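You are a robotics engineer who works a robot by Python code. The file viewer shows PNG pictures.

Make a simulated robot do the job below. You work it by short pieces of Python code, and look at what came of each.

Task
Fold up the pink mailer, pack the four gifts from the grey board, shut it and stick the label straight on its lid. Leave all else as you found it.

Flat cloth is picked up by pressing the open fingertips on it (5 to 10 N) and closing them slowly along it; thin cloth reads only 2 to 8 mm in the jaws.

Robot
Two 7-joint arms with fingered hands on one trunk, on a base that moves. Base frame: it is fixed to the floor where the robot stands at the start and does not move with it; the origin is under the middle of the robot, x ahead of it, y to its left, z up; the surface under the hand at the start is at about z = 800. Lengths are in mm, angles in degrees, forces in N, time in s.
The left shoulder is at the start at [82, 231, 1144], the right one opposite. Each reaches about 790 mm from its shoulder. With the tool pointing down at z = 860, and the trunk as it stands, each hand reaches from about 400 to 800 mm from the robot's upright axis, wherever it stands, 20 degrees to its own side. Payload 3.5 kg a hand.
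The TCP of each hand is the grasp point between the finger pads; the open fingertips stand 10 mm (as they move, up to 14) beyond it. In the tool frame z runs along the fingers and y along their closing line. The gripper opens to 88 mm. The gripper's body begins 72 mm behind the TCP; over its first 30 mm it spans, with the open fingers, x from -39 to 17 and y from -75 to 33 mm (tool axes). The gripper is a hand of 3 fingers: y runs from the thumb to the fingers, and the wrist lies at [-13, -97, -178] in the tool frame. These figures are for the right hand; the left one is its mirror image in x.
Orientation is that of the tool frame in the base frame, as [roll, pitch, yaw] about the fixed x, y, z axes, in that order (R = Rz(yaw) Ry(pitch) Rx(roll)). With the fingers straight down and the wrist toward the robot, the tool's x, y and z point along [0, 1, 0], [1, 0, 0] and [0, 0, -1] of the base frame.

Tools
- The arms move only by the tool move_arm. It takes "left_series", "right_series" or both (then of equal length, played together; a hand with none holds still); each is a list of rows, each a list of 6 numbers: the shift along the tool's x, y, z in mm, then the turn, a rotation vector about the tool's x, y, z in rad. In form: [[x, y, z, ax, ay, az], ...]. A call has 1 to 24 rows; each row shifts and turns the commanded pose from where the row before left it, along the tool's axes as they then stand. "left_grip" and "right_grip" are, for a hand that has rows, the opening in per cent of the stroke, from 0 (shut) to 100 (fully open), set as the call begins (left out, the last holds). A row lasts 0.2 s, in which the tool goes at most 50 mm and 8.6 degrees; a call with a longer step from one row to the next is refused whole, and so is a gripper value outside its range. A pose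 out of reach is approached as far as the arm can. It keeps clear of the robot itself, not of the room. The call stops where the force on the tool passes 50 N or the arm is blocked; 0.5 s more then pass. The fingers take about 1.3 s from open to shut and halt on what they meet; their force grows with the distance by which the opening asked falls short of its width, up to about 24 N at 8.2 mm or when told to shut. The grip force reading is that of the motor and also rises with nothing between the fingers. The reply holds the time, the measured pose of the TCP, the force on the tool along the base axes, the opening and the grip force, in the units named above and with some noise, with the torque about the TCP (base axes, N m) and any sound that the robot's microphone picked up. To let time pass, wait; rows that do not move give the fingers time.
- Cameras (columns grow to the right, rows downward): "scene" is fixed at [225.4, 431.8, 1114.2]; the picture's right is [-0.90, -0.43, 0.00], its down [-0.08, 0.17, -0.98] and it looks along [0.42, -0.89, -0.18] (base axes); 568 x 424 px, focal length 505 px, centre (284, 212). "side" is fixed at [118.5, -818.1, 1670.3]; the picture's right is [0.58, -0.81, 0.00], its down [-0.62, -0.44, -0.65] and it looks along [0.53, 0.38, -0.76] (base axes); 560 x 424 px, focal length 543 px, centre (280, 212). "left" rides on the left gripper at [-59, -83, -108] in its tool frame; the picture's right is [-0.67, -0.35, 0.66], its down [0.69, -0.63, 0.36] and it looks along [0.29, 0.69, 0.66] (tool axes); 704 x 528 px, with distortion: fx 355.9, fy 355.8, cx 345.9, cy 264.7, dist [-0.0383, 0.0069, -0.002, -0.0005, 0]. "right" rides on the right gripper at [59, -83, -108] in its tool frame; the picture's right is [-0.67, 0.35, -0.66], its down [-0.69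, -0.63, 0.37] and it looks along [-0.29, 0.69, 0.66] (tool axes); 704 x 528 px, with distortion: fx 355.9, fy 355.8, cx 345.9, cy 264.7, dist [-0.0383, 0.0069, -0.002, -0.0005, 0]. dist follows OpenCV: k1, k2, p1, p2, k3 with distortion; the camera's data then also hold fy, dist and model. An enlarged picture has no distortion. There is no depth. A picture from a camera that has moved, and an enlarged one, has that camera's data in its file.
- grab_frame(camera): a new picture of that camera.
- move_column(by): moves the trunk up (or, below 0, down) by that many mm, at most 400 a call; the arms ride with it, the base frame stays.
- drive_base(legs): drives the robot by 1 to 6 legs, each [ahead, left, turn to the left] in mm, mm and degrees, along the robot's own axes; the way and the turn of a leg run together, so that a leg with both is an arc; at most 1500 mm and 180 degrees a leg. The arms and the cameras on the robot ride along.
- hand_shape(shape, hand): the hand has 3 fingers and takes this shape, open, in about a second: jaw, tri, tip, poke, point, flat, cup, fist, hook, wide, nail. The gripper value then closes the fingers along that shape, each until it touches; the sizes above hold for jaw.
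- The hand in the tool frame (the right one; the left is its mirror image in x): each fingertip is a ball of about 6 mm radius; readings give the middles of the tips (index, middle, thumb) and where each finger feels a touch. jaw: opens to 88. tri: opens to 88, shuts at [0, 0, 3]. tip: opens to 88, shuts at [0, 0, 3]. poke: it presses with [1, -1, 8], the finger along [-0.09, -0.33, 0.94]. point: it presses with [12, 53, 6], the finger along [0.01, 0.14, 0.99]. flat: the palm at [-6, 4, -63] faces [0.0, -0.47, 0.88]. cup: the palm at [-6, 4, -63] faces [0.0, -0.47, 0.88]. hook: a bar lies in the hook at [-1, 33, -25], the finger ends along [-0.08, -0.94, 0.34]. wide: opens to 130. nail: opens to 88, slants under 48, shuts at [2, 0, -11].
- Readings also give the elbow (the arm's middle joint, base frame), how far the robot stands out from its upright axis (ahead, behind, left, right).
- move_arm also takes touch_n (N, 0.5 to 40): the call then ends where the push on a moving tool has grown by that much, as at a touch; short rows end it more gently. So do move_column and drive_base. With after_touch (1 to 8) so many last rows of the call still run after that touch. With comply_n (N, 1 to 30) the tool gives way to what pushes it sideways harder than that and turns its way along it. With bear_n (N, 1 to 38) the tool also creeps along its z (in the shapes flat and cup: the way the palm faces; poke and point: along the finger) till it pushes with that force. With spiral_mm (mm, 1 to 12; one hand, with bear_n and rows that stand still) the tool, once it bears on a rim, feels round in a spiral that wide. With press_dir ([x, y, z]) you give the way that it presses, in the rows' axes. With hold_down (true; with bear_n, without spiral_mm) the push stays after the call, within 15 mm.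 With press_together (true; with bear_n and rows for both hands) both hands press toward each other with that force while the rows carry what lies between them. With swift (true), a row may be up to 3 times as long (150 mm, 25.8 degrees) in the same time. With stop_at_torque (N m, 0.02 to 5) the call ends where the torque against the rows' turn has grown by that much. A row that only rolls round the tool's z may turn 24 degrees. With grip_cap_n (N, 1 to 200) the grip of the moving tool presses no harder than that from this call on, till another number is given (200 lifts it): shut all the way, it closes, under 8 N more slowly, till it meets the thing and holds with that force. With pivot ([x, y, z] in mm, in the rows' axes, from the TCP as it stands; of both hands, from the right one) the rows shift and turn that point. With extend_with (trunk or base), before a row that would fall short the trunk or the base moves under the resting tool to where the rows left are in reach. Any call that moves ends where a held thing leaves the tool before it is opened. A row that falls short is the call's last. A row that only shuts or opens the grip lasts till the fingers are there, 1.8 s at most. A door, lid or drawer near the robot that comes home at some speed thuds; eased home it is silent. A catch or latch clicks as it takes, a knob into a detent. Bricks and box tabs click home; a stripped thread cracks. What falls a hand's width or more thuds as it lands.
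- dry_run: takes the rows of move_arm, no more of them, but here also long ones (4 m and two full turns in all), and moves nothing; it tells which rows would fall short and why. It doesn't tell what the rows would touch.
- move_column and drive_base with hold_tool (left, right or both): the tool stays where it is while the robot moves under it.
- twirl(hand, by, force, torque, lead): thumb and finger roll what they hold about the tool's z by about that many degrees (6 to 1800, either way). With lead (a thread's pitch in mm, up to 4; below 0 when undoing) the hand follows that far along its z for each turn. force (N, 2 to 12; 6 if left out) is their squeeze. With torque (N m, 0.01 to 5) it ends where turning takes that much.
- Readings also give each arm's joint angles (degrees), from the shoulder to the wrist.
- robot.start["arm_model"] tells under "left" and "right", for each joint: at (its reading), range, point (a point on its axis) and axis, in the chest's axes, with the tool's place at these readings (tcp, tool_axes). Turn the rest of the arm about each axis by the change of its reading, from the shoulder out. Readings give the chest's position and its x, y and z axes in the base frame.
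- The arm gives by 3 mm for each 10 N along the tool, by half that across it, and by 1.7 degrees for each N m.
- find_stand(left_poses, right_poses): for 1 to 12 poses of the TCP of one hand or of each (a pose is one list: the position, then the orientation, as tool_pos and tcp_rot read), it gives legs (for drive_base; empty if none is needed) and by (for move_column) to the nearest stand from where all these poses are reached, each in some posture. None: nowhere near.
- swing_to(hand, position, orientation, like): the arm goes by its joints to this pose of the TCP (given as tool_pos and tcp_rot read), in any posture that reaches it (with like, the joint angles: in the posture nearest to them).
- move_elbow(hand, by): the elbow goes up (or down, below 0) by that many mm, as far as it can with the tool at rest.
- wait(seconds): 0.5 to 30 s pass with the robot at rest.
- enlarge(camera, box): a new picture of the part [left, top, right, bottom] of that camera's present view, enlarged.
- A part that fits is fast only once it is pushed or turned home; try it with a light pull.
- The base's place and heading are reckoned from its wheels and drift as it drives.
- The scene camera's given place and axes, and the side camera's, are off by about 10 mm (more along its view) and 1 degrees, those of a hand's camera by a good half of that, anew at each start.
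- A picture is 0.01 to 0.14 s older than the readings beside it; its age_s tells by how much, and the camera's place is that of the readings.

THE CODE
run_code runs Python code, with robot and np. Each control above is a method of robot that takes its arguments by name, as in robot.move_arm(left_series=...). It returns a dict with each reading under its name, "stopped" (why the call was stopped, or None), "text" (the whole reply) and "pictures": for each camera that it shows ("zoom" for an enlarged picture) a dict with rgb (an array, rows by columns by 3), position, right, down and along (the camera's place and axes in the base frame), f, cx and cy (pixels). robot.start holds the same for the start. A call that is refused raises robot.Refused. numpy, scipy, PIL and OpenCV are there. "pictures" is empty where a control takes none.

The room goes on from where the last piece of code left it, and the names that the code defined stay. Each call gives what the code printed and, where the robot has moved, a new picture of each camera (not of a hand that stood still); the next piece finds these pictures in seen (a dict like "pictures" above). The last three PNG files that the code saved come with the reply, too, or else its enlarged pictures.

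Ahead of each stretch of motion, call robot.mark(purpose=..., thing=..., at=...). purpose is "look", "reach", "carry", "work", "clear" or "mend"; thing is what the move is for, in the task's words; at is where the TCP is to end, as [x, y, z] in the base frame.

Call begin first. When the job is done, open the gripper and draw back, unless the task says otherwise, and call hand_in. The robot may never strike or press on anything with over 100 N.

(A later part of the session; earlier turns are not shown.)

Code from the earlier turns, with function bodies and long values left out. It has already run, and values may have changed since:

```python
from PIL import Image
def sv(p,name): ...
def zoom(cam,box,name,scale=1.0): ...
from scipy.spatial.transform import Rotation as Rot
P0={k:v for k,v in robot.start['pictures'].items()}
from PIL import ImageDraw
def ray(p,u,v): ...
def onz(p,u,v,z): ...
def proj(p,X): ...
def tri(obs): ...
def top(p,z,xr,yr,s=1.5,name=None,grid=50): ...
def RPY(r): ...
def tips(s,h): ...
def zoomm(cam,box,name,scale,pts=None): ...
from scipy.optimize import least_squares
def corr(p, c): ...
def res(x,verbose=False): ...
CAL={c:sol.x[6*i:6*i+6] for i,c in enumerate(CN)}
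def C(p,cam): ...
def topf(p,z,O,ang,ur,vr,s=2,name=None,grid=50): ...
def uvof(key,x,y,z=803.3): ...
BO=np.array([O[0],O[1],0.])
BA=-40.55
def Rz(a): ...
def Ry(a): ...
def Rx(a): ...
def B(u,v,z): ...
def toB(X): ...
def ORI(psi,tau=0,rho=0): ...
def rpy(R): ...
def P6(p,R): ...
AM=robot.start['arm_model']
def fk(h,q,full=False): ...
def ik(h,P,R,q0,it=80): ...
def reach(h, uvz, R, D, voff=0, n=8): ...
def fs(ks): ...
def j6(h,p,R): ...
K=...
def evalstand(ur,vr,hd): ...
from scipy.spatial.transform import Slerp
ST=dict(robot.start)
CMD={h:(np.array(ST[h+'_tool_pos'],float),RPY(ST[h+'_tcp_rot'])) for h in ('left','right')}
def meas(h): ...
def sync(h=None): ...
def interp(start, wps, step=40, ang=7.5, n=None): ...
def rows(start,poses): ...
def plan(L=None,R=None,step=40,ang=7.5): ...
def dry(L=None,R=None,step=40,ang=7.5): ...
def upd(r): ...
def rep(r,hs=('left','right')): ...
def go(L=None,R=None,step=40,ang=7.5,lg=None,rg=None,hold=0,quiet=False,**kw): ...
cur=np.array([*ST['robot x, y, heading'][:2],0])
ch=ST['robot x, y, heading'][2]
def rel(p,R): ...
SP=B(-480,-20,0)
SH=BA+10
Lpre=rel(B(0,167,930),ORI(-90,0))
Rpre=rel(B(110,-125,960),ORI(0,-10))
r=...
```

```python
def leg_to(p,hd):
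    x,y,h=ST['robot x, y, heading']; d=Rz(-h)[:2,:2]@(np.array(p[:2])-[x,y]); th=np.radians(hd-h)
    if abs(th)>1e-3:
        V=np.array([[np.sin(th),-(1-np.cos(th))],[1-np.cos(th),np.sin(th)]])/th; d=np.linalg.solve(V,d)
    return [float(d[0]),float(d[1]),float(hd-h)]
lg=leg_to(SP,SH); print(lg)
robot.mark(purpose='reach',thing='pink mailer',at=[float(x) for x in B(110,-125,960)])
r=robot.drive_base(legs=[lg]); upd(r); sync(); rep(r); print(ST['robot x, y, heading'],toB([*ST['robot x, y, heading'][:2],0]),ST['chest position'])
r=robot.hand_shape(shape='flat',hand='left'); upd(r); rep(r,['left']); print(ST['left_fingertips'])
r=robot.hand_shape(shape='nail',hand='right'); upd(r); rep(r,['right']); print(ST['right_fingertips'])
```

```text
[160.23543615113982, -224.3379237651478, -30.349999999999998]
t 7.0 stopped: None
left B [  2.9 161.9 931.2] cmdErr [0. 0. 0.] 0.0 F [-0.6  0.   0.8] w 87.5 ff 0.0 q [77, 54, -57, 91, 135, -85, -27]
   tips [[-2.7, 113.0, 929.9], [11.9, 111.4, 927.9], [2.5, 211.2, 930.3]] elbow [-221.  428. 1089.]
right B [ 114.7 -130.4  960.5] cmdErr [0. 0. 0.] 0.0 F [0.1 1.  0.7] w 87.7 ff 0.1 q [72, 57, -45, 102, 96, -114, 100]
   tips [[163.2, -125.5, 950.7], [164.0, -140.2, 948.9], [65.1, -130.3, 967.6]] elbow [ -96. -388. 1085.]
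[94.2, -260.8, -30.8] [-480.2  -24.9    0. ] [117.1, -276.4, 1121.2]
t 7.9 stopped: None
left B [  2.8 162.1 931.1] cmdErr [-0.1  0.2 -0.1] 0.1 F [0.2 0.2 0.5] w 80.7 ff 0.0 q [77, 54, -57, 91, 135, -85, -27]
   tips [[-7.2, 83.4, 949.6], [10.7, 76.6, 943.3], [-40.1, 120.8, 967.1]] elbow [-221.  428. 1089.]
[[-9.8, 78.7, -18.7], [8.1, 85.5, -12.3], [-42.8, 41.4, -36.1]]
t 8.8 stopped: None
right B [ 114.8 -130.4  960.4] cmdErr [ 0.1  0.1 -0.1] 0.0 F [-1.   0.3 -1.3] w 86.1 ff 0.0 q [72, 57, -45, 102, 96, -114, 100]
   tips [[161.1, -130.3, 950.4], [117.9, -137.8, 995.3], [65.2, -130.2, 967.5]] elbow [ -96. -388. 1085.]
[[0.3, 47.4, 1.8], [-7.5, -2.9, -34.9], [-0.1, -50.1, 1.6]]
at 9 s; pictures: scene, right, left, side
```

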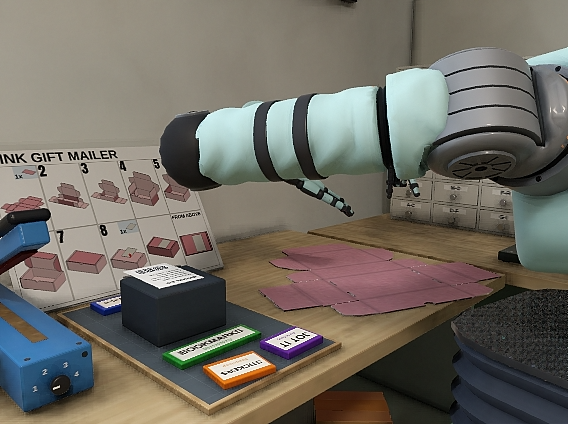

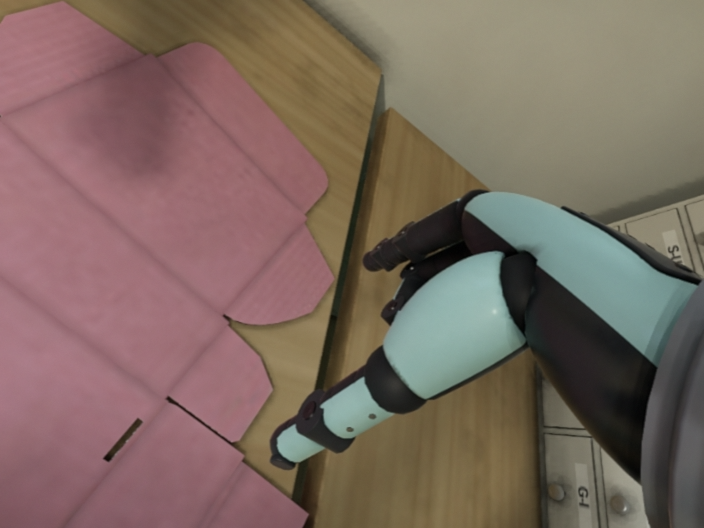

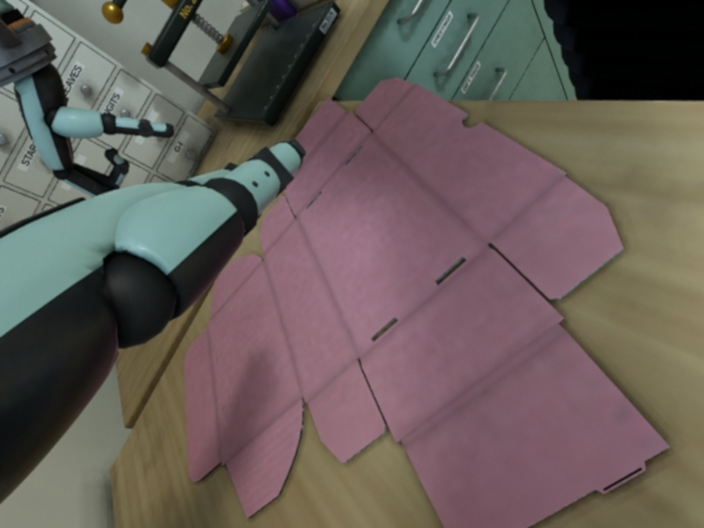

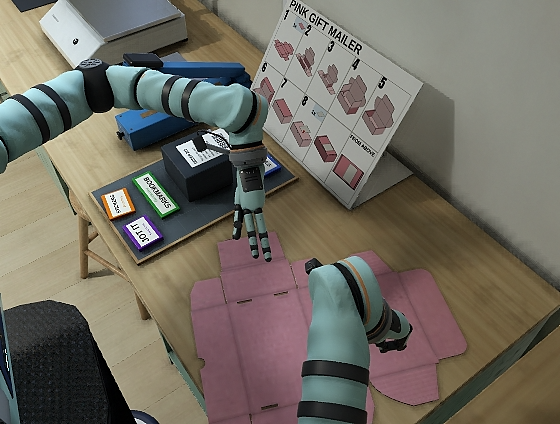

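```python
ZM=801.7
def hinge(p,a,deg):
    R=Rot.from_rotvec(np.array(a,float)*np.radians(deg)).as_matrix(); T=np.eye(4); T[:3,:3]=R; T[:3,3]=np.array(p)-R@np.array(p); return T
A0=dict(front=0,back=0,lid=0,tuck=0,wL=0,wR=0,eFL=0,eFR=0,eBL=0,eBR=0,oL=0,oR=0,sL=0,sR=0,iL=0,iR=0)
def panels(A,dz=1.6):
    A={**A0,**A}; out={}
    def add(n,T,pts): 
        P=np.array([[a,b,ZM+dz,1] for a,b in pts]); out[n]=(T@P.T).T[:,:3]
    I=np.eye(4)
    add('floor',I,[(-66.7,108),(66.7,108),(66.7,-108),(-66.7,-108)])
    Tf=hinge((-66.7,0,ZM),(0,1,0),A['front']); Tb=hinge((66.7,0,ZM),(0,-1,0),A['back'])
    add('front',Tf,[(-66.7,105),(-135.3,105),(-135.3,11.2),(-124.5,0),(-135.3,-11.2),(-135.3,-105),(-66.7,-105)])
    add('back',Tb,[(66.7,105),(135.5,105),(135.5,-105),(66.7,-105)])
    Tl=Tb@hinge((135.5,0,ZM),(0,-1,0),A['lid']); add('lid',Tl,[(135.5,98),(265,98),(265,-98),(135.5,-98)])
    Tt=Tl@hinge((265,0,ZM),(0,-1,0),A['tuck']); add('tuck',Tt,[(265,92.5),(305,92.5),(321,86),(328,70),(328,-70),(321,-86),(305,-92.5),(265,-92.5)])
    for s,n in((1,'L'),(-1,'R')):
        for k in (1,-1): add('slot'+n+str(k),I,[(k*21.6,s*99.4),(k*49.1,s*99.4),(k*49.1,s*103.7),(k*21.6,s*103.7)])
        add('w'+n,Tl@hinge((0,s*98,ZM),(s,0,0),A['w'+n]),[(137.3,s*98),(143,s*116),(157,s*133),(192.6,s*157),(236.7,s*157),(257.9,s*98)])
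        for T,k,m in((Tf,-1,'F'),(Tb,1,'B')):
            add('e'+m+n,T@hinge((0,s*105,ZM),(s,0,0),A['e'+m+n]),[(k*70,s*105),(k*70,s*164),(k*73.5,s*167),(k*117.5,s*167),(k*131,s*141.5),(k*133.5,s*105)])
        To=hinge((0,s*108,ZM),(s,0,0),A['o'+n]); add('o'+n,To,[(-68,s*108),(-68,s*177.3),(68,s*177.3),(68,s*108)])
        Ts=To@hinge((0,s*177.3,ZM),(s,0,0),A['s'+n]); Ti=Ts@hinge((0,s*183.6,ZM),(s,0,0),A['i'+n])
        add('i'+n,Ti,[(-63.3,s*183.6),(-60.7,s*250.5),(-47,s*250.5),(-46,s*253.6),(-24.5,s*253.6),(-23.5,s*250.5),(23.5,s*250.5),(24.5,s*253.6),(46,s*253.6),(47,s*250.5),(60.7,s*250.5),(63.3,s*183.6)])
    return out
def Bv(P,pose=(0,0,0)):
    P=np.asarray(P,float)@Rz(pose[2]).T+[pose[0],pose[1],0]
    return BO+P@Rz(BA).T
DRIFT=np.zeros(3)  # (dx,dy,dyaw): true(start frame)->odometry frame
def toOdo(X): return (np.asarray(X,float)-[SP[0],SP[1],0])@Rz(DRIFT[2]).T+[SP[0]+DRIFT[0],SP[1]+DRIFT[1],0]
def CC(p,cam):
    q=C(p,cam)
    if cam in('scene','side'):
        q['position']=toOdo(q['position'])
        for k in('right','down','along'): q[k]=Rz(DRIFT[2])@q[k]
    return q
def shot(cam,box=None):
    if box is None: r=robot.grab_frame(camera=cam); p=r['pictures'][cam]
    else: p=robot.enlarge(camera=cam,box=[int(b) for b in box])['pictures']['zoom']
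    return CC(p,cam)
def over(p,name,A=None,pose=(0,0,0),s=1.6,pts=None,only=None,dz=1.6):
    im=Image.fromarray(np.asarray(p['rgb']).astype(np.uint8)); im=im.resize((int(im.width*s),int(im.height*s)),Image.LANCZOS); d=ImageDraw.Draw(im,'RGBA')
    if A is not None:
        for n,P in panels(A,dz).items():
            if only and not any(n.startswith(o) for o in only): continue
            P=np.vstack([P,P[:1]]); Q=np.vstack([np.linspace(a,b,8) for a,b in zip(P[:-1],P[1:])])
            uv=proj(p,Bv(Q,pose))*s
            for a,b in zip(uv[:-1],uv[1:]):
                if np.abs(a).max()<3000 and np.abs(b).max()<3000: d.line([tuple(a),tuple(b)],fill=(0,255,0,200),width=1)
    if pts is not None:
        for uv in proj(p,np.array(pts))*s: d.ellipse([uv[0]-3,uv[1]-3,uv[0]+3,uv[1]+3],outline=(255,255,0))
    im.save(name); return im
pl=shot('left');pr=shot('right')
over(pl,'a.png',{});over(pr,'b.png',{})
ps=shot('side',[215,215,315,290]); over(ps,'c.png',{},s=2,pts=tips(ST,'left'))
```

```text
at 9 s; pictures: a.png, b.png, c.png
```

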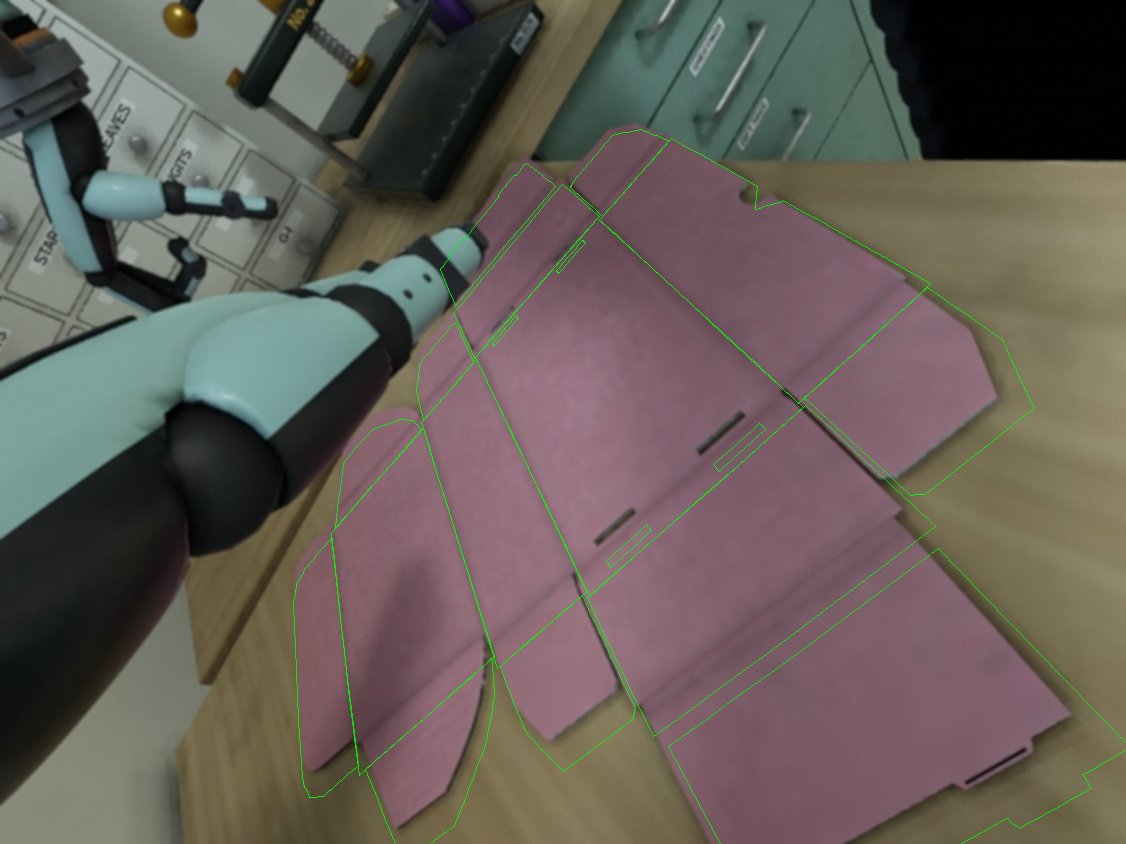

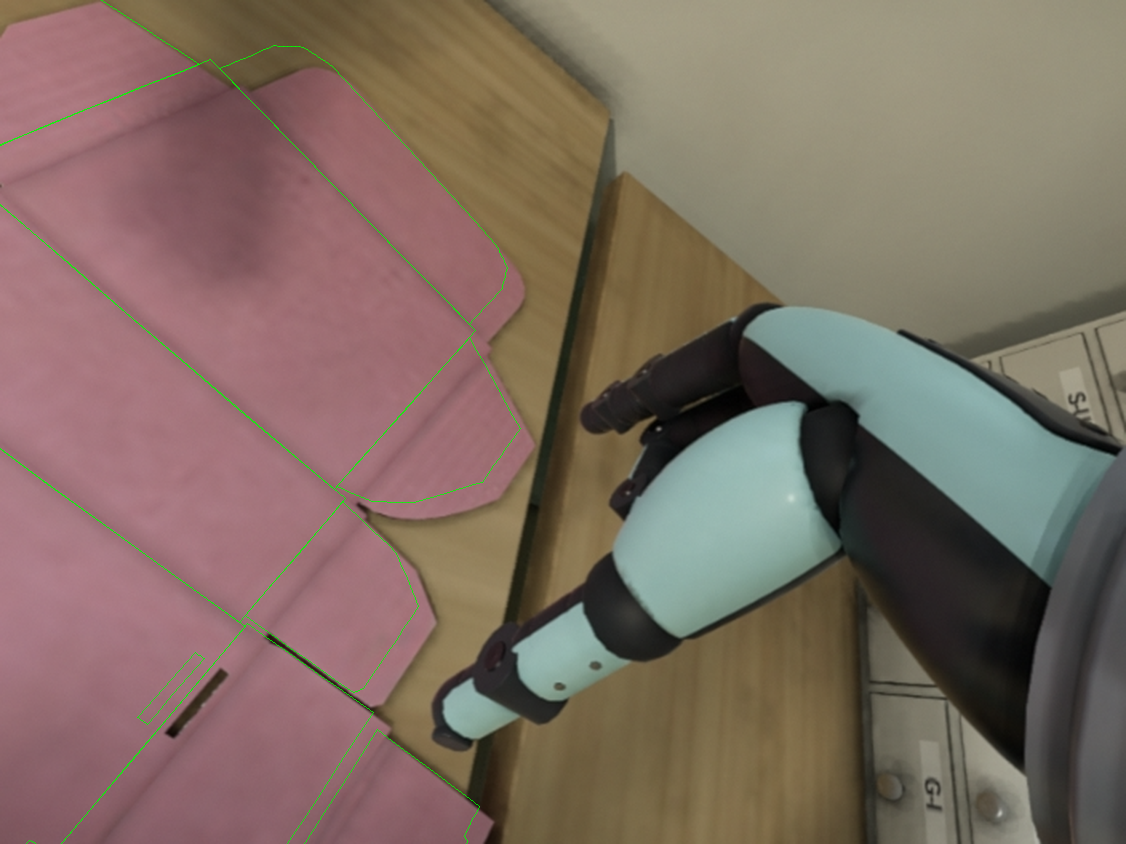

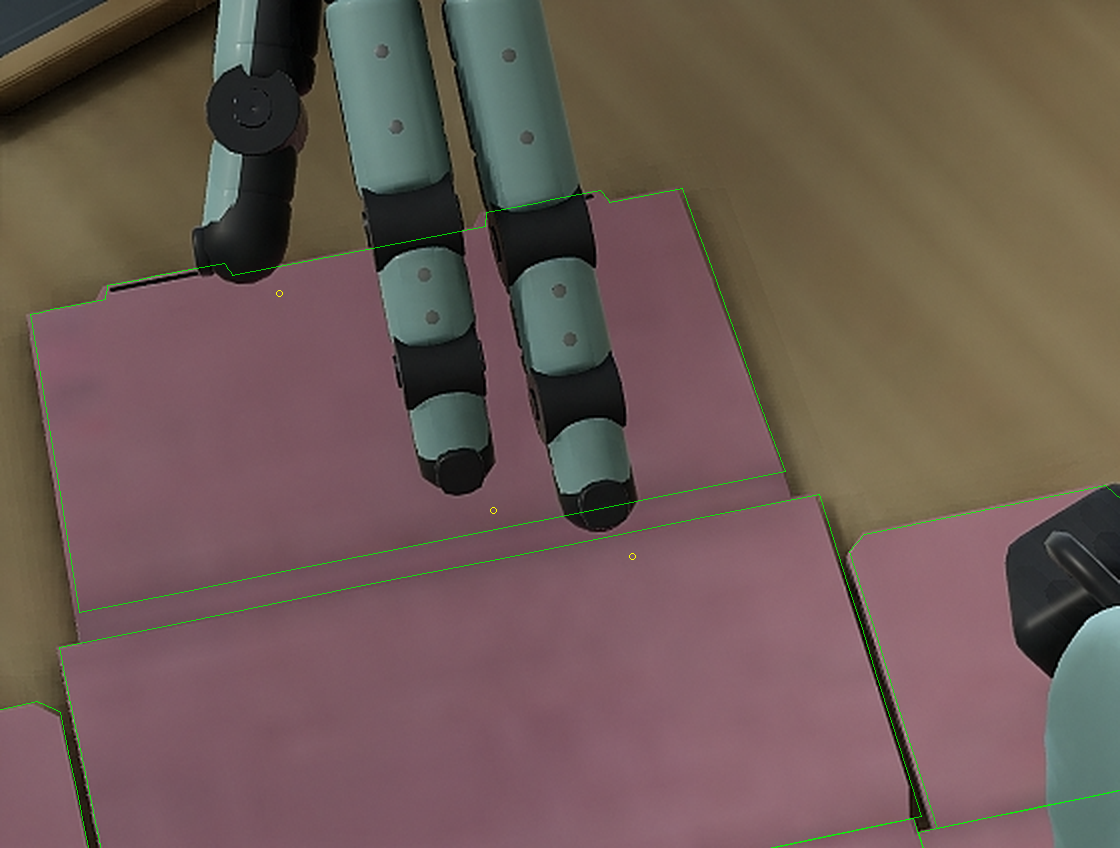

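```python
from scipy.ndimage import map_coordinates, gaussian_filter
def pinkness(rgb):
    a=np.asarray(rgb).astype(float); s=a.sum(2)+30
    return gaussian_filter((a[...,0]+a[...,2]-2*a[...,1])/s,0.7)
EDG=[]
for s in(1,-1):
    EDG+=[((-63.3,s*183.6),(-60.7,s*250.5)),((63.3,s*183.6),(60.7,s*250.5)),((-21,s*250.5),(21,s*250.5)),((192.6,s*157),(236.7,s*157)),((236.7,s*157),(257.9,s*98)),((267,s*92.5),(300,s*92.5)),((-135.3,s*14),(-135.3,s*103))]
    for k in(1,-1): EDG+=[((k*75,s*167),(k*117.5,s*167))]
EDG+=[((328,65),(328,-65))]
raw={'left':robot.grab_frame(camera='left')['pictures']['left'],'right':robot.grab_frame(camera='right')['pictures']['right']}
raw['left2']=robot.enlarge(camera='left',box=[330,180,704,500])['pictures']['zoom']
raw['right2']=robot.enlarge(camera='right',box=[60,20,400,528])['pictures']['zoom']
PK={k:pinkness(v['rgb']) for k,v in raw.items()}
def findedges(cams,pose,w):
    out=[]
    for k,p in cams.items():
        H,W=PK[k].shape
        for a,b in EDG:
            for t in np.linspace(0.15,0.85,5):
                X=np.r_[np.array(a)*(1-t)+np.array(b)*t,803.3]; X2=X+np.r_[np.array(b)-a,0]*0.01
                uv,uv2=proj(p,Bv(np.array([X,X2]),pose))
                if not(w<uv[0]<W-w and w<uv[1]<H-w): continue
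                n=np.array([-(uv2-uv)[1],(uv2-uv)[0]]); n/=np.linalg.norm(n)
                ss=np.arange(-w,w+.01,0.25); val=map_coordinates(PK[k],[uv[1]-.5+ss*n[1],uv[0]-.5+ss*n[0]],order=1)
                lo,hi=sorted([val[:6].mean(),val[-6:].mean()])
                if hi<0.1 or lo>0.05: continue
                g=np.abs(np.gradient(val)); j=g.argmax(); out.append((k,X,n,uv+ss[j]*n))
    return out
x=np.zeros(15); x[1]=-11
def cams_of(x): return {k:corr(v,CAL[k[:-1] if k[-1]=='2' else k]+(x[3:9] if k[0]=='l' else x[9:15])) for k,v in raw.items()}
for w in (9,6,5):
    E=findedges(cams_of(x),x[:3],w)
    def rs(x):
        cs=cams_of(x); r=[(proj(cs[k],Bv(X,x[:3]))-uv)@n/0.5 for k,X,n,uv in E]
        return np.r_[r,x[3:6]/0.7,x[6:9]/0.002,x[9:12]/0.7,x[12:15]/0.002]
    s=least_squares(rs,x,loss='soft_l1'); x=s.x
    print(len(E),np.round(x[:3],2).tolist(),x[3:6],np.degrees(x[6:9]).round(2).tolist(),x[9:12],np.degrees(x[12:]).round(2).tolist(),np.sqrt(np.mean(s.fun[:len(E)]**2))*0.5)
cs=cams_of(x)
over(cs['left'],'a.png',{},x[:3]);over(cs['right'],'b.png',{},x[:3])
```

```text
147 [2.52, -12.87, -0.89] [-0.2  0.8  1.1] [-0.08, -0.19, 0.06] [-0.4  0.4 -0.8] [0.02, 0.23, -0.1] 0.4605806224483707
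180 [1.93, -12.98, -0.84] [-0.3  0.7  0.9] [-0.05, -0.15, 0.01] [-0.4  0.4 -1. ] [-0.01, 0.19, -0.13] 0.46834218548283296
183 [1.98, -13.1, -0.84] [-0.2  0.8  1. ] [-0.04, -0.17, 0.0] [-0.3  0.3 -0.9] [-0.02, 0.2, -0.13] 0.45354947571144794
at 9 s; pictures: a.png, b.png
```

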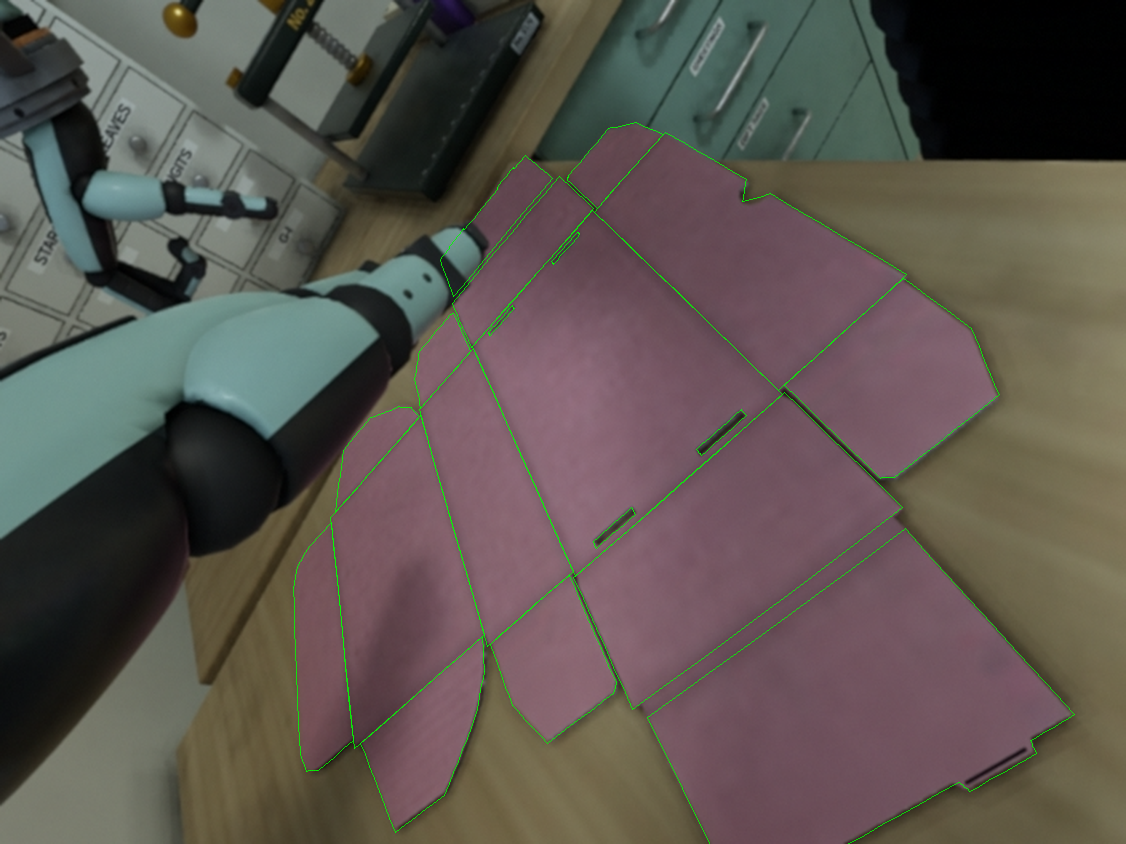

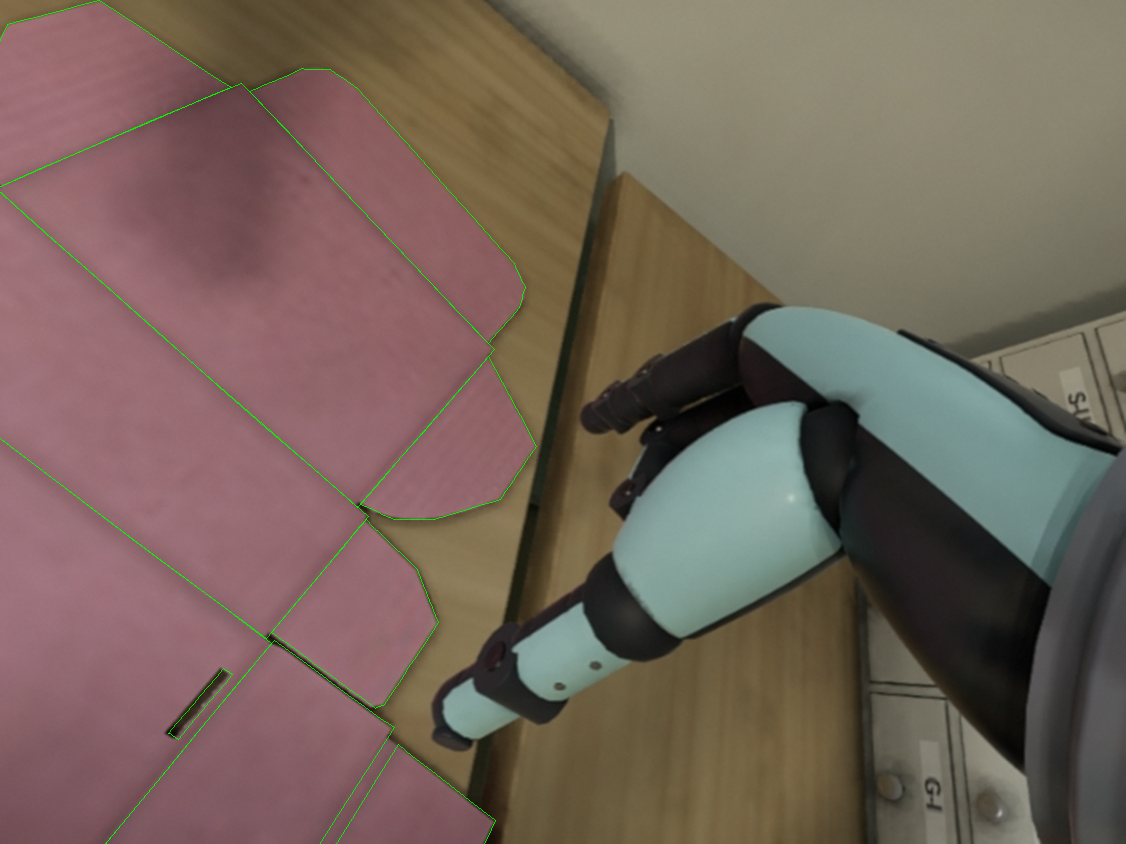

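```python
CAL['left']=CAL['left']+x[3:9]; CAL['right']=CAL['right']+x[9:15]
BO_true,BA_true=BO.copy(),BA
BO=Bv([0,0,0],x[:3]); BA=BA+x[2]
TO=[Rz(x[2]),BO-Rz(x[2])@BO_true]
def toOdo(X): return np.asarray(X,float)@TO[0].T+TO[1]
def CC(p,cam):
    q=C(p,cam)
    if cam in('scene','side'):
        q['position']=toOdo(q['position'])
        for k in('right','down','along'): q[k]=TO[0]@q[k]
    return q
def at(loc,uvz,R): return (B(*uvz)-R@np.array(loc,float),R)
def mark(purpose,thing,p): robot.mark(purpose=purpose,thing=thing,at=[float(a) for a in p])
LM=np.array([8.1,85.5,-12.3])
RL=ORI(-90,0,16)
Lh=at(LM,(8,60,816),RL)
Rw=at((0,24,0),(264,-118,840),ORI(-10,-10))
r=dry([Lh],[Rw])
if 'short' not in r['text']:
    mark('reach','pink mailer',Lh[0])
    r=go([Lh],[Rw],step=30,rg=40)
    print(ST['right_fingertips'])
    pt=tips(ST,'right')
    c=proj(CC(P0['scene'],'scene'),pt.mean(0)); print(c)
    over(shot('scene',[c[0]-45,c[1]-40,c[0]+45,c[1]+28]),'a.png',{},s=2,pts=pt)
```

```text
every row is in reach
left fingertips at the last pose, as now bent (base frame): [[502.0, -508.0, 819.0], [510.0, -529.0, 820.0], [502.0, -466.0, 830.0]]
right fingertips at the last pose, as now bent (base frame): [[601.0, -847.0, 834.0], [567.0, -818.0, 879.0], [541.0, -772.0, 852.0]]
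t 10.6 stopped: None
left B [  4.2 148.  803.7] cmdErr [0.6 2.5 1.8] 0.3 F [-0.4 -0.1  0.1] w 80.7 ff 0.0 q [59, 47, -56, 96, 102, -62, -40]
   tips [[-11.4, 67.6, 820.9], [8.1, 58.3, 821.1], [-39.5, 101.0, 831.4]] elbow [-256.  425. 1001.]
right B [ 240.6 -117.5  842.6] cmdErr [-0.2 -3.6 -1.6] 0.4 F [-0.7  0.6 -1.6] w 34.5 ff 0.1 q [74, 36, -48, 54, 71, -89, 77]
   tips [[265.6, -121.5, 848.0], [244.3, -125.8, 882.2], [219.8, -113.2, 858.7]] elbow [ -70. -273. 1041.]
  >> left joints allow a turn about the tool's z of: [210.0, -140.0]
  >> right joints allow a turn about the tool's z of: [40.0, -60.0]
[[0.4, 24.0, -9.9], [-7.6, -2.1, -39.9], [0.7, -23.7, -12.1]]
[369.9 226.3]
at 11 s; pictures: scene, right, left, side, a.png
```

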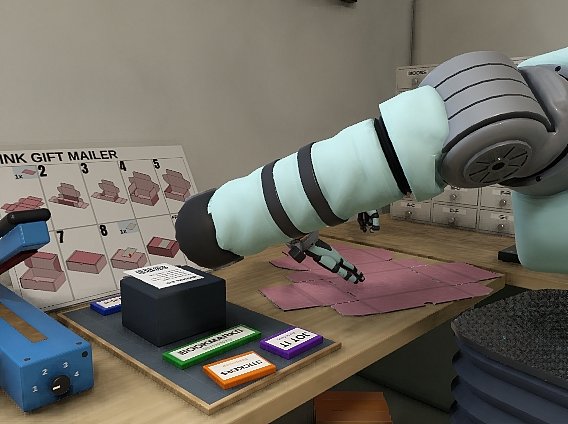

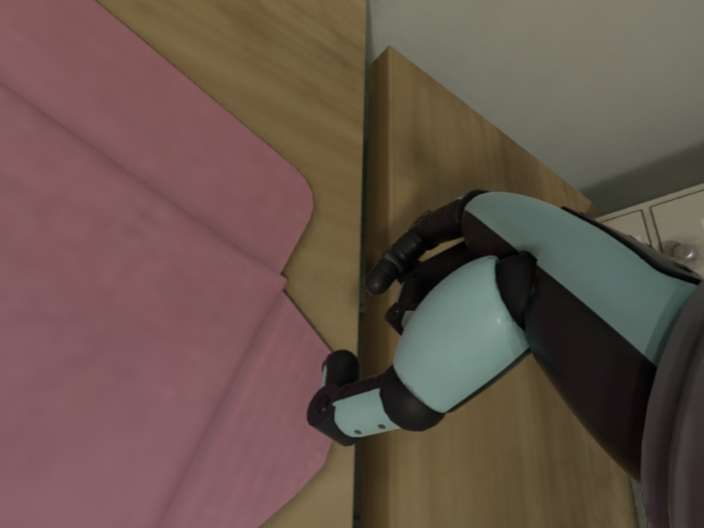

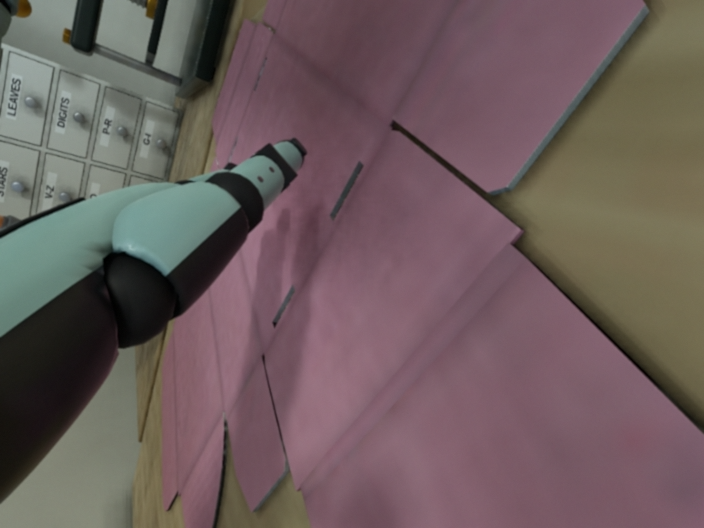

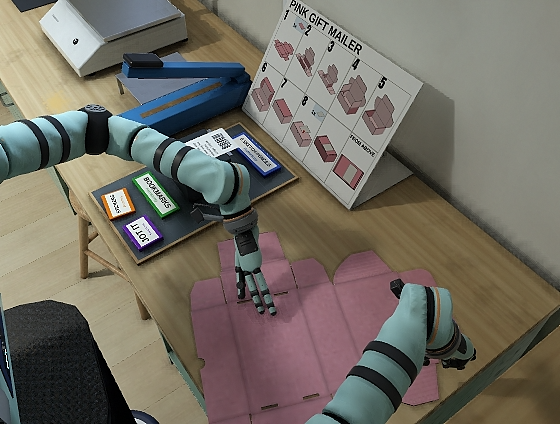

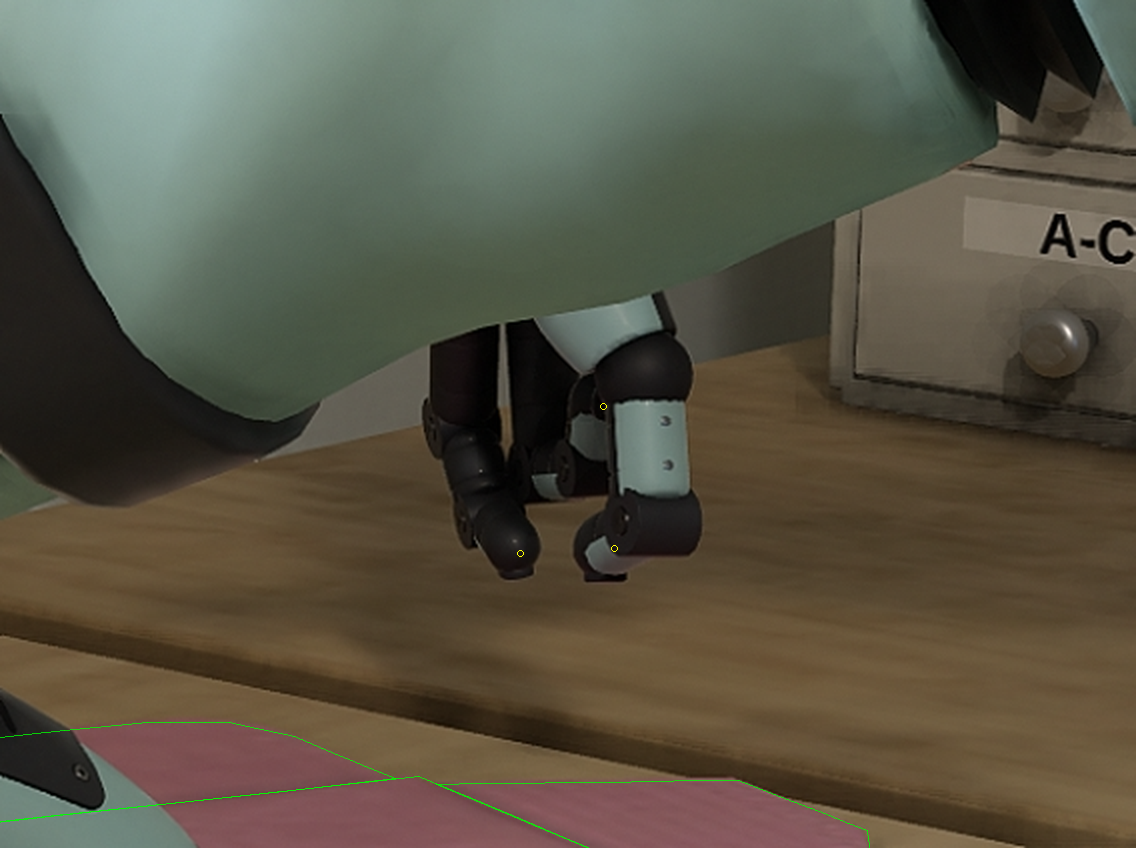

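```python
pt=tips(ST,'right')
over(shot('right',[290,200,460,450]),'a.png',None,s=1.8,pts=pt)
over(shot('scene',[355,215,387,239]),'b.png',None,s=1.8,pts=pt)
over(shot('side',[430,315,496,375]),'c.png',None,s=1.8,pts=pt)
```

```text
at 11 s; pictures: a.png, b.png, c.png
```

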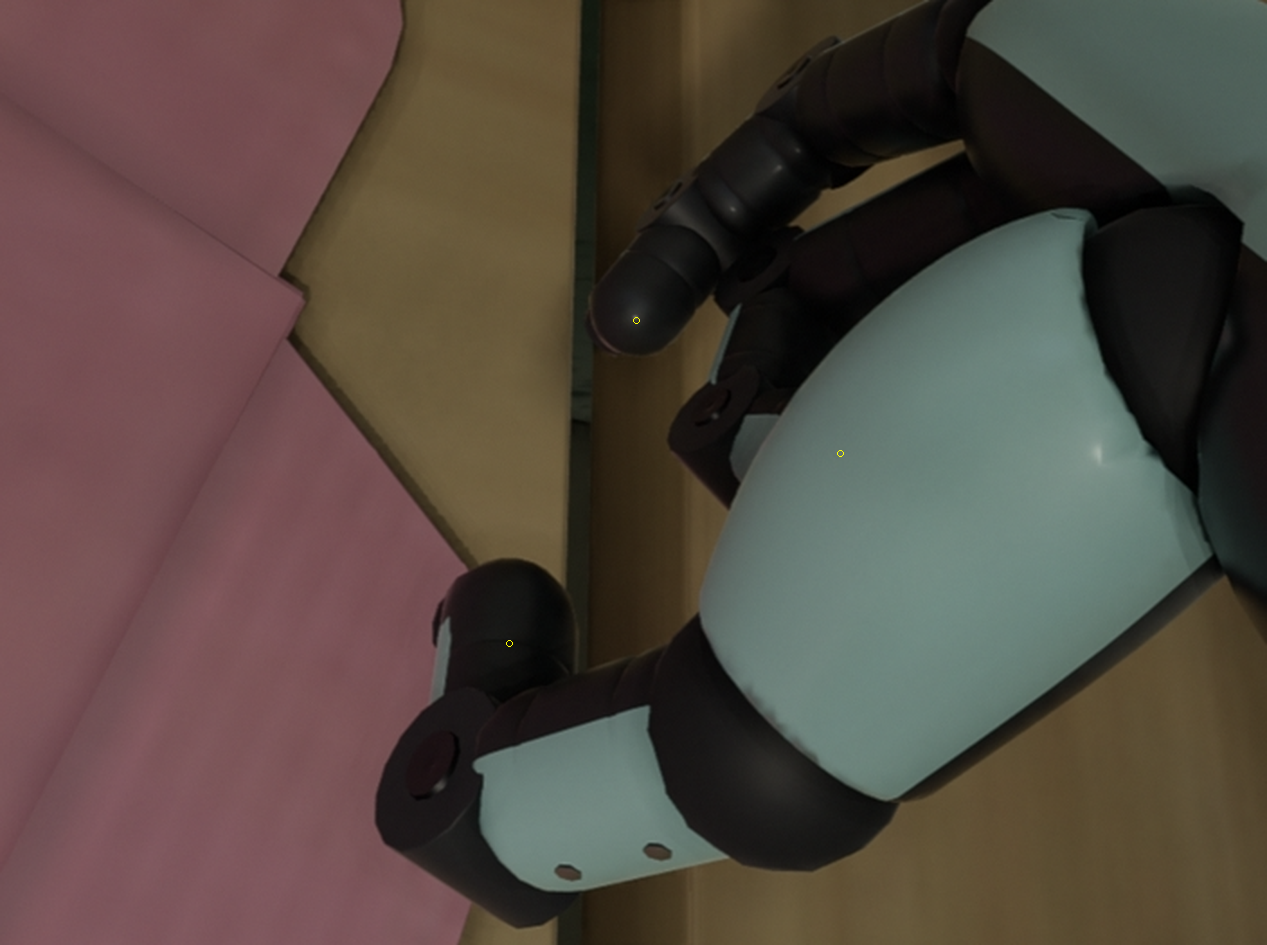

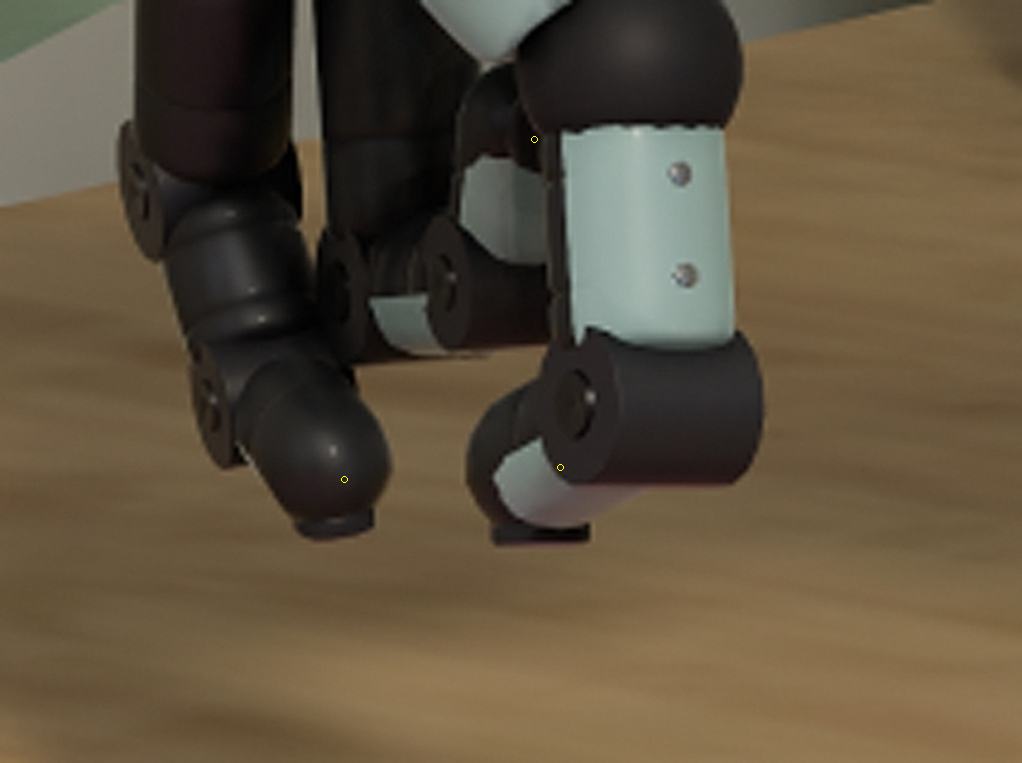

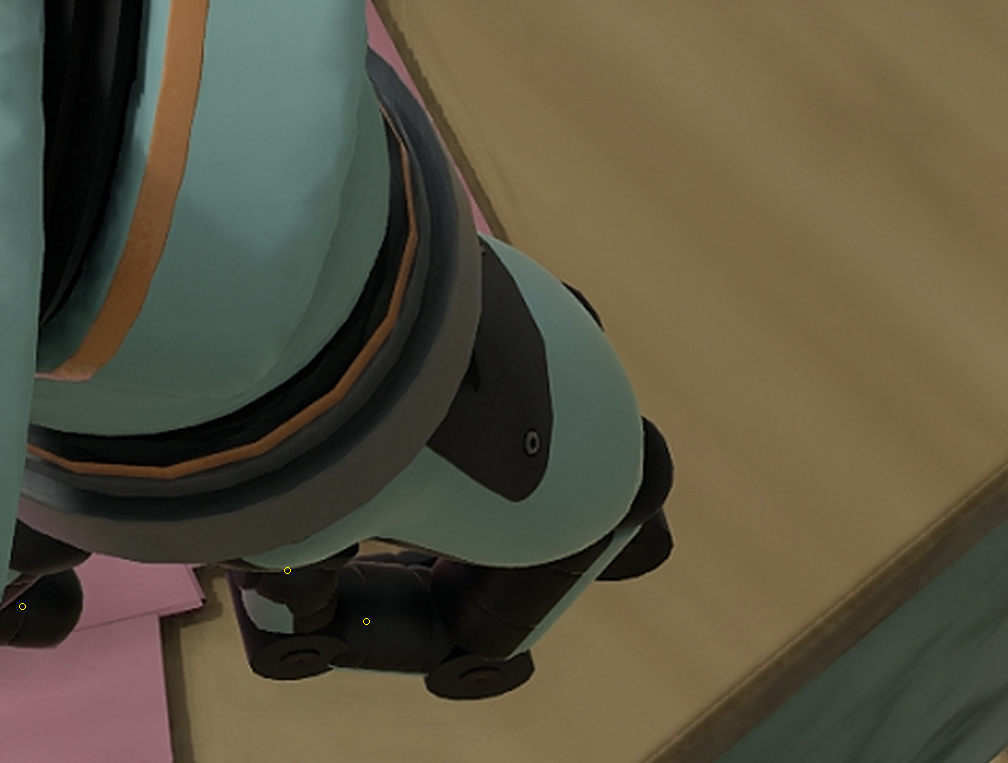

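```python
r=robot.grab_frame(camera='left'); print(list(r.keys()))
sync()
p,R=CMD['left']
dn=[float(a) for a in R.T@np.array([0,0,-1.])]
tgt=(p+[0,0,-9],R)
mark('work','pink mailer',tgt[0]+[0,0,-4])
r=go([tgt],hold=5,bear_n=10,press_dir=dn,hold_down=True)
print(r['text'])
```

```text
['stopped', 'text', 'taken', 'pictures']
t 12.3 stopped: None
left B [  4.5 146.3 786.3] cmdErr [ 0.3 -1.7 -8.4] 1.7 F [ 0.2  1.3 10.5] w 0.2 ff 0.0 q [57, 45, -56, 94, 102, -61, -44]
   tips [[-9.6, 64.5, 807.0], [9.8, 57.5, 808.5], [-39.0, 99.9, 815.4]] elbow [-263.  424.  986.]
  >> left_touch: [[-10.0, 82.0, -18.8], [8.6, 90.5, -13.1], -]
  >> left joints allow a turn about the tool's z of: [210.0, -130.0]
t: 12.3
left_tool_pos: [568.3, -458.5, 786.3]
left_tcp_rot: [178.5, -15.9, -41.0]
left_contact_force: [1.0, 0.8, 10.5]
left_mean force: [0.96, 1.14, 6.06]
left_still pressing with: 10
left_moment: [-0.53, 0.6, 0.02]
left_gripper_width: 0.2
left_finger_force: 0.0
left_shape: flat
left_fingertips: [[-8.4, 82.3, -21.8], [10.6, 89.3, -17.7], [-34.1, 47.1, -38.8]]
left_touch: [[-10.0, 82.0, -18.8], [8.6, 90.5, -13.1], -]
left_joint angles: [57.0, 45.4, -55.5, 94.0, 102.1, -60.6, -43.8]
left_elbow: [551.3, -72.9, 986.4]
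right_tool_pos: [571.3, -812.0, 842.7]
right_tcp_rot: [-169.8, 0.1, 38.7]
right_contact_force: [0.2, 0.0, -0.5]
right_mean force: [0.14, -0.16, -0.1]
right_moment: [-0.02, 0.0, 0.0]
right_gripper_width: 35.0
right_finger_force: 0.0
right_shape: nail
right_fingertips: [[0.4, 24.0, -9.9], [-7.6, -2.1, -39.9], [0.7, -23.7, -12.1]]
right_joint angles: [73.8, 35.8, -47.5, 54.3, 71.1, -88.7, 76.5]
right_elbow: [235.3, -725.8, 1040.2]
left joints allow a turn about the tool's z of: [210.0, -130.0]
trunk travel left (down, up): [-199.0, 256.0]
robot x, y, heading: [94.2, -260.6, -30.8]
stands out: [752.0, 264.0, 467.0, 402.0]
chest position: [115.8, -275.2, 1121.1]
chest axes: [[0.8474, -0.5012, -0.1753], [0.509, 0.8607, -0.0002], [0.151, -0.0891, 0.9845]]
at 12 s; pictures: scene, left, side
```

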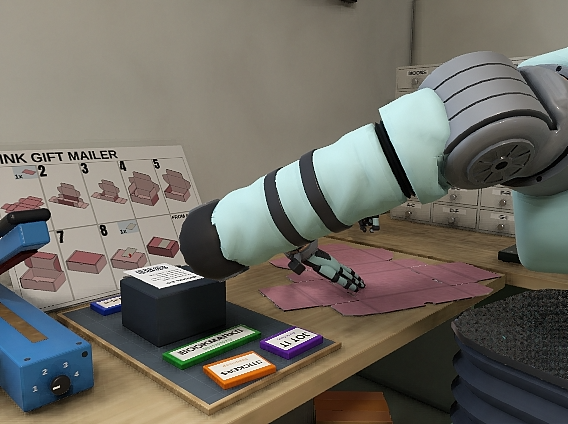

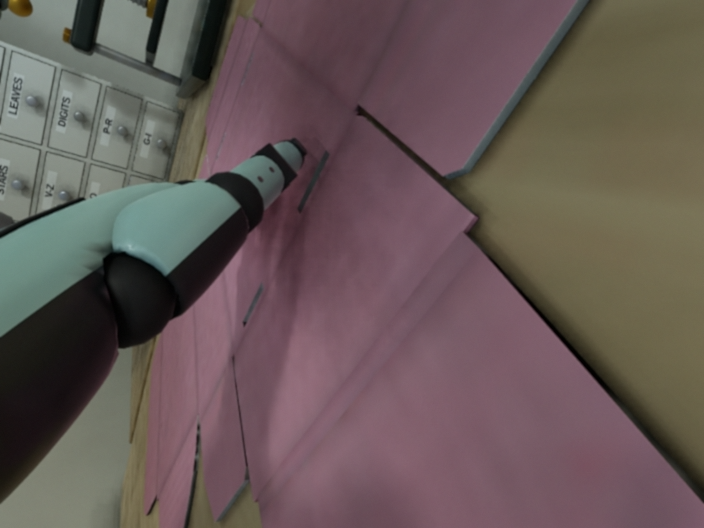

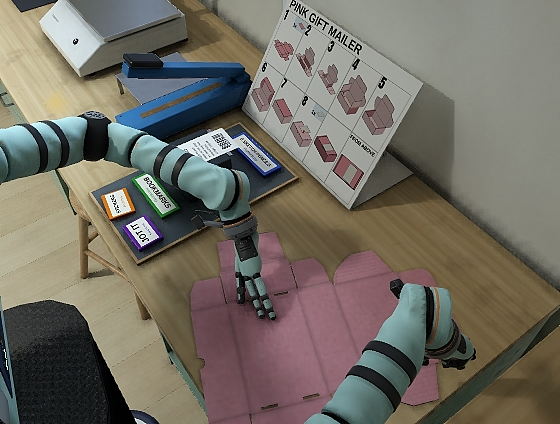

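```python
NI=np.array([0.4,24.0,-9.9]); NT=np.array([0.7,-23.7,-12.1])
sync('right')
Rn=ORI(-15,-6)
a=at(NI,(265,-119.7,815),Rn); b=at(NI,(265,-119.7,803),Rn)
mark('reach','lid and back wall of the mailer',b[0])
r=go(R=[a],step=15,quiet=True)
r=go(R=[b],step=2,touch_n=2.5)
print(ST['right_fingertips'])
pt=tips(ST,'right')
over(shot('right',[240,180,460,450]),'a.png',{},s=1.6,pts=pt)
c=proj(CC(P0['scene'],'scene'),pt[0])
over(shot('scene',[c[0]-20,c[1]-18,c[0]+20,c[1]+12]),'b.png',None,s=1.8,pts=pt)
```

```text
t 15.1 stopped: None
right B [ 240.5 -113.3  797.5] cmdErr [-0.3  0.3  1.8] 0.5 F [ 0.2 -0.9  2.1] w 34.9 ff 0.1 q [70, 33, -50, 54, 61, -82, 84]
   tips [[264.7, -118.3, 805.9], [240.3, -121.3, 837.4], [219.0, -107.0, 811.9]] elbow [ -78. -269. 1015.]
  >> left_touch: [[-10.5, 81.1, -18.2], [8.1, 88.6, -12.3], -]
  >> right_touch: [[4.3, 20.8, -3.7], -, -]
  >> right joints allow a turn about the tool's z of: [30.0, -70.0]
[[1.4, 23.7, -10.8], [-7.6, -2.1, -39.9], [0.7, -23.7, -12.1]]
at 15 s; pictures: scene, right, side, a.png, b.png
```

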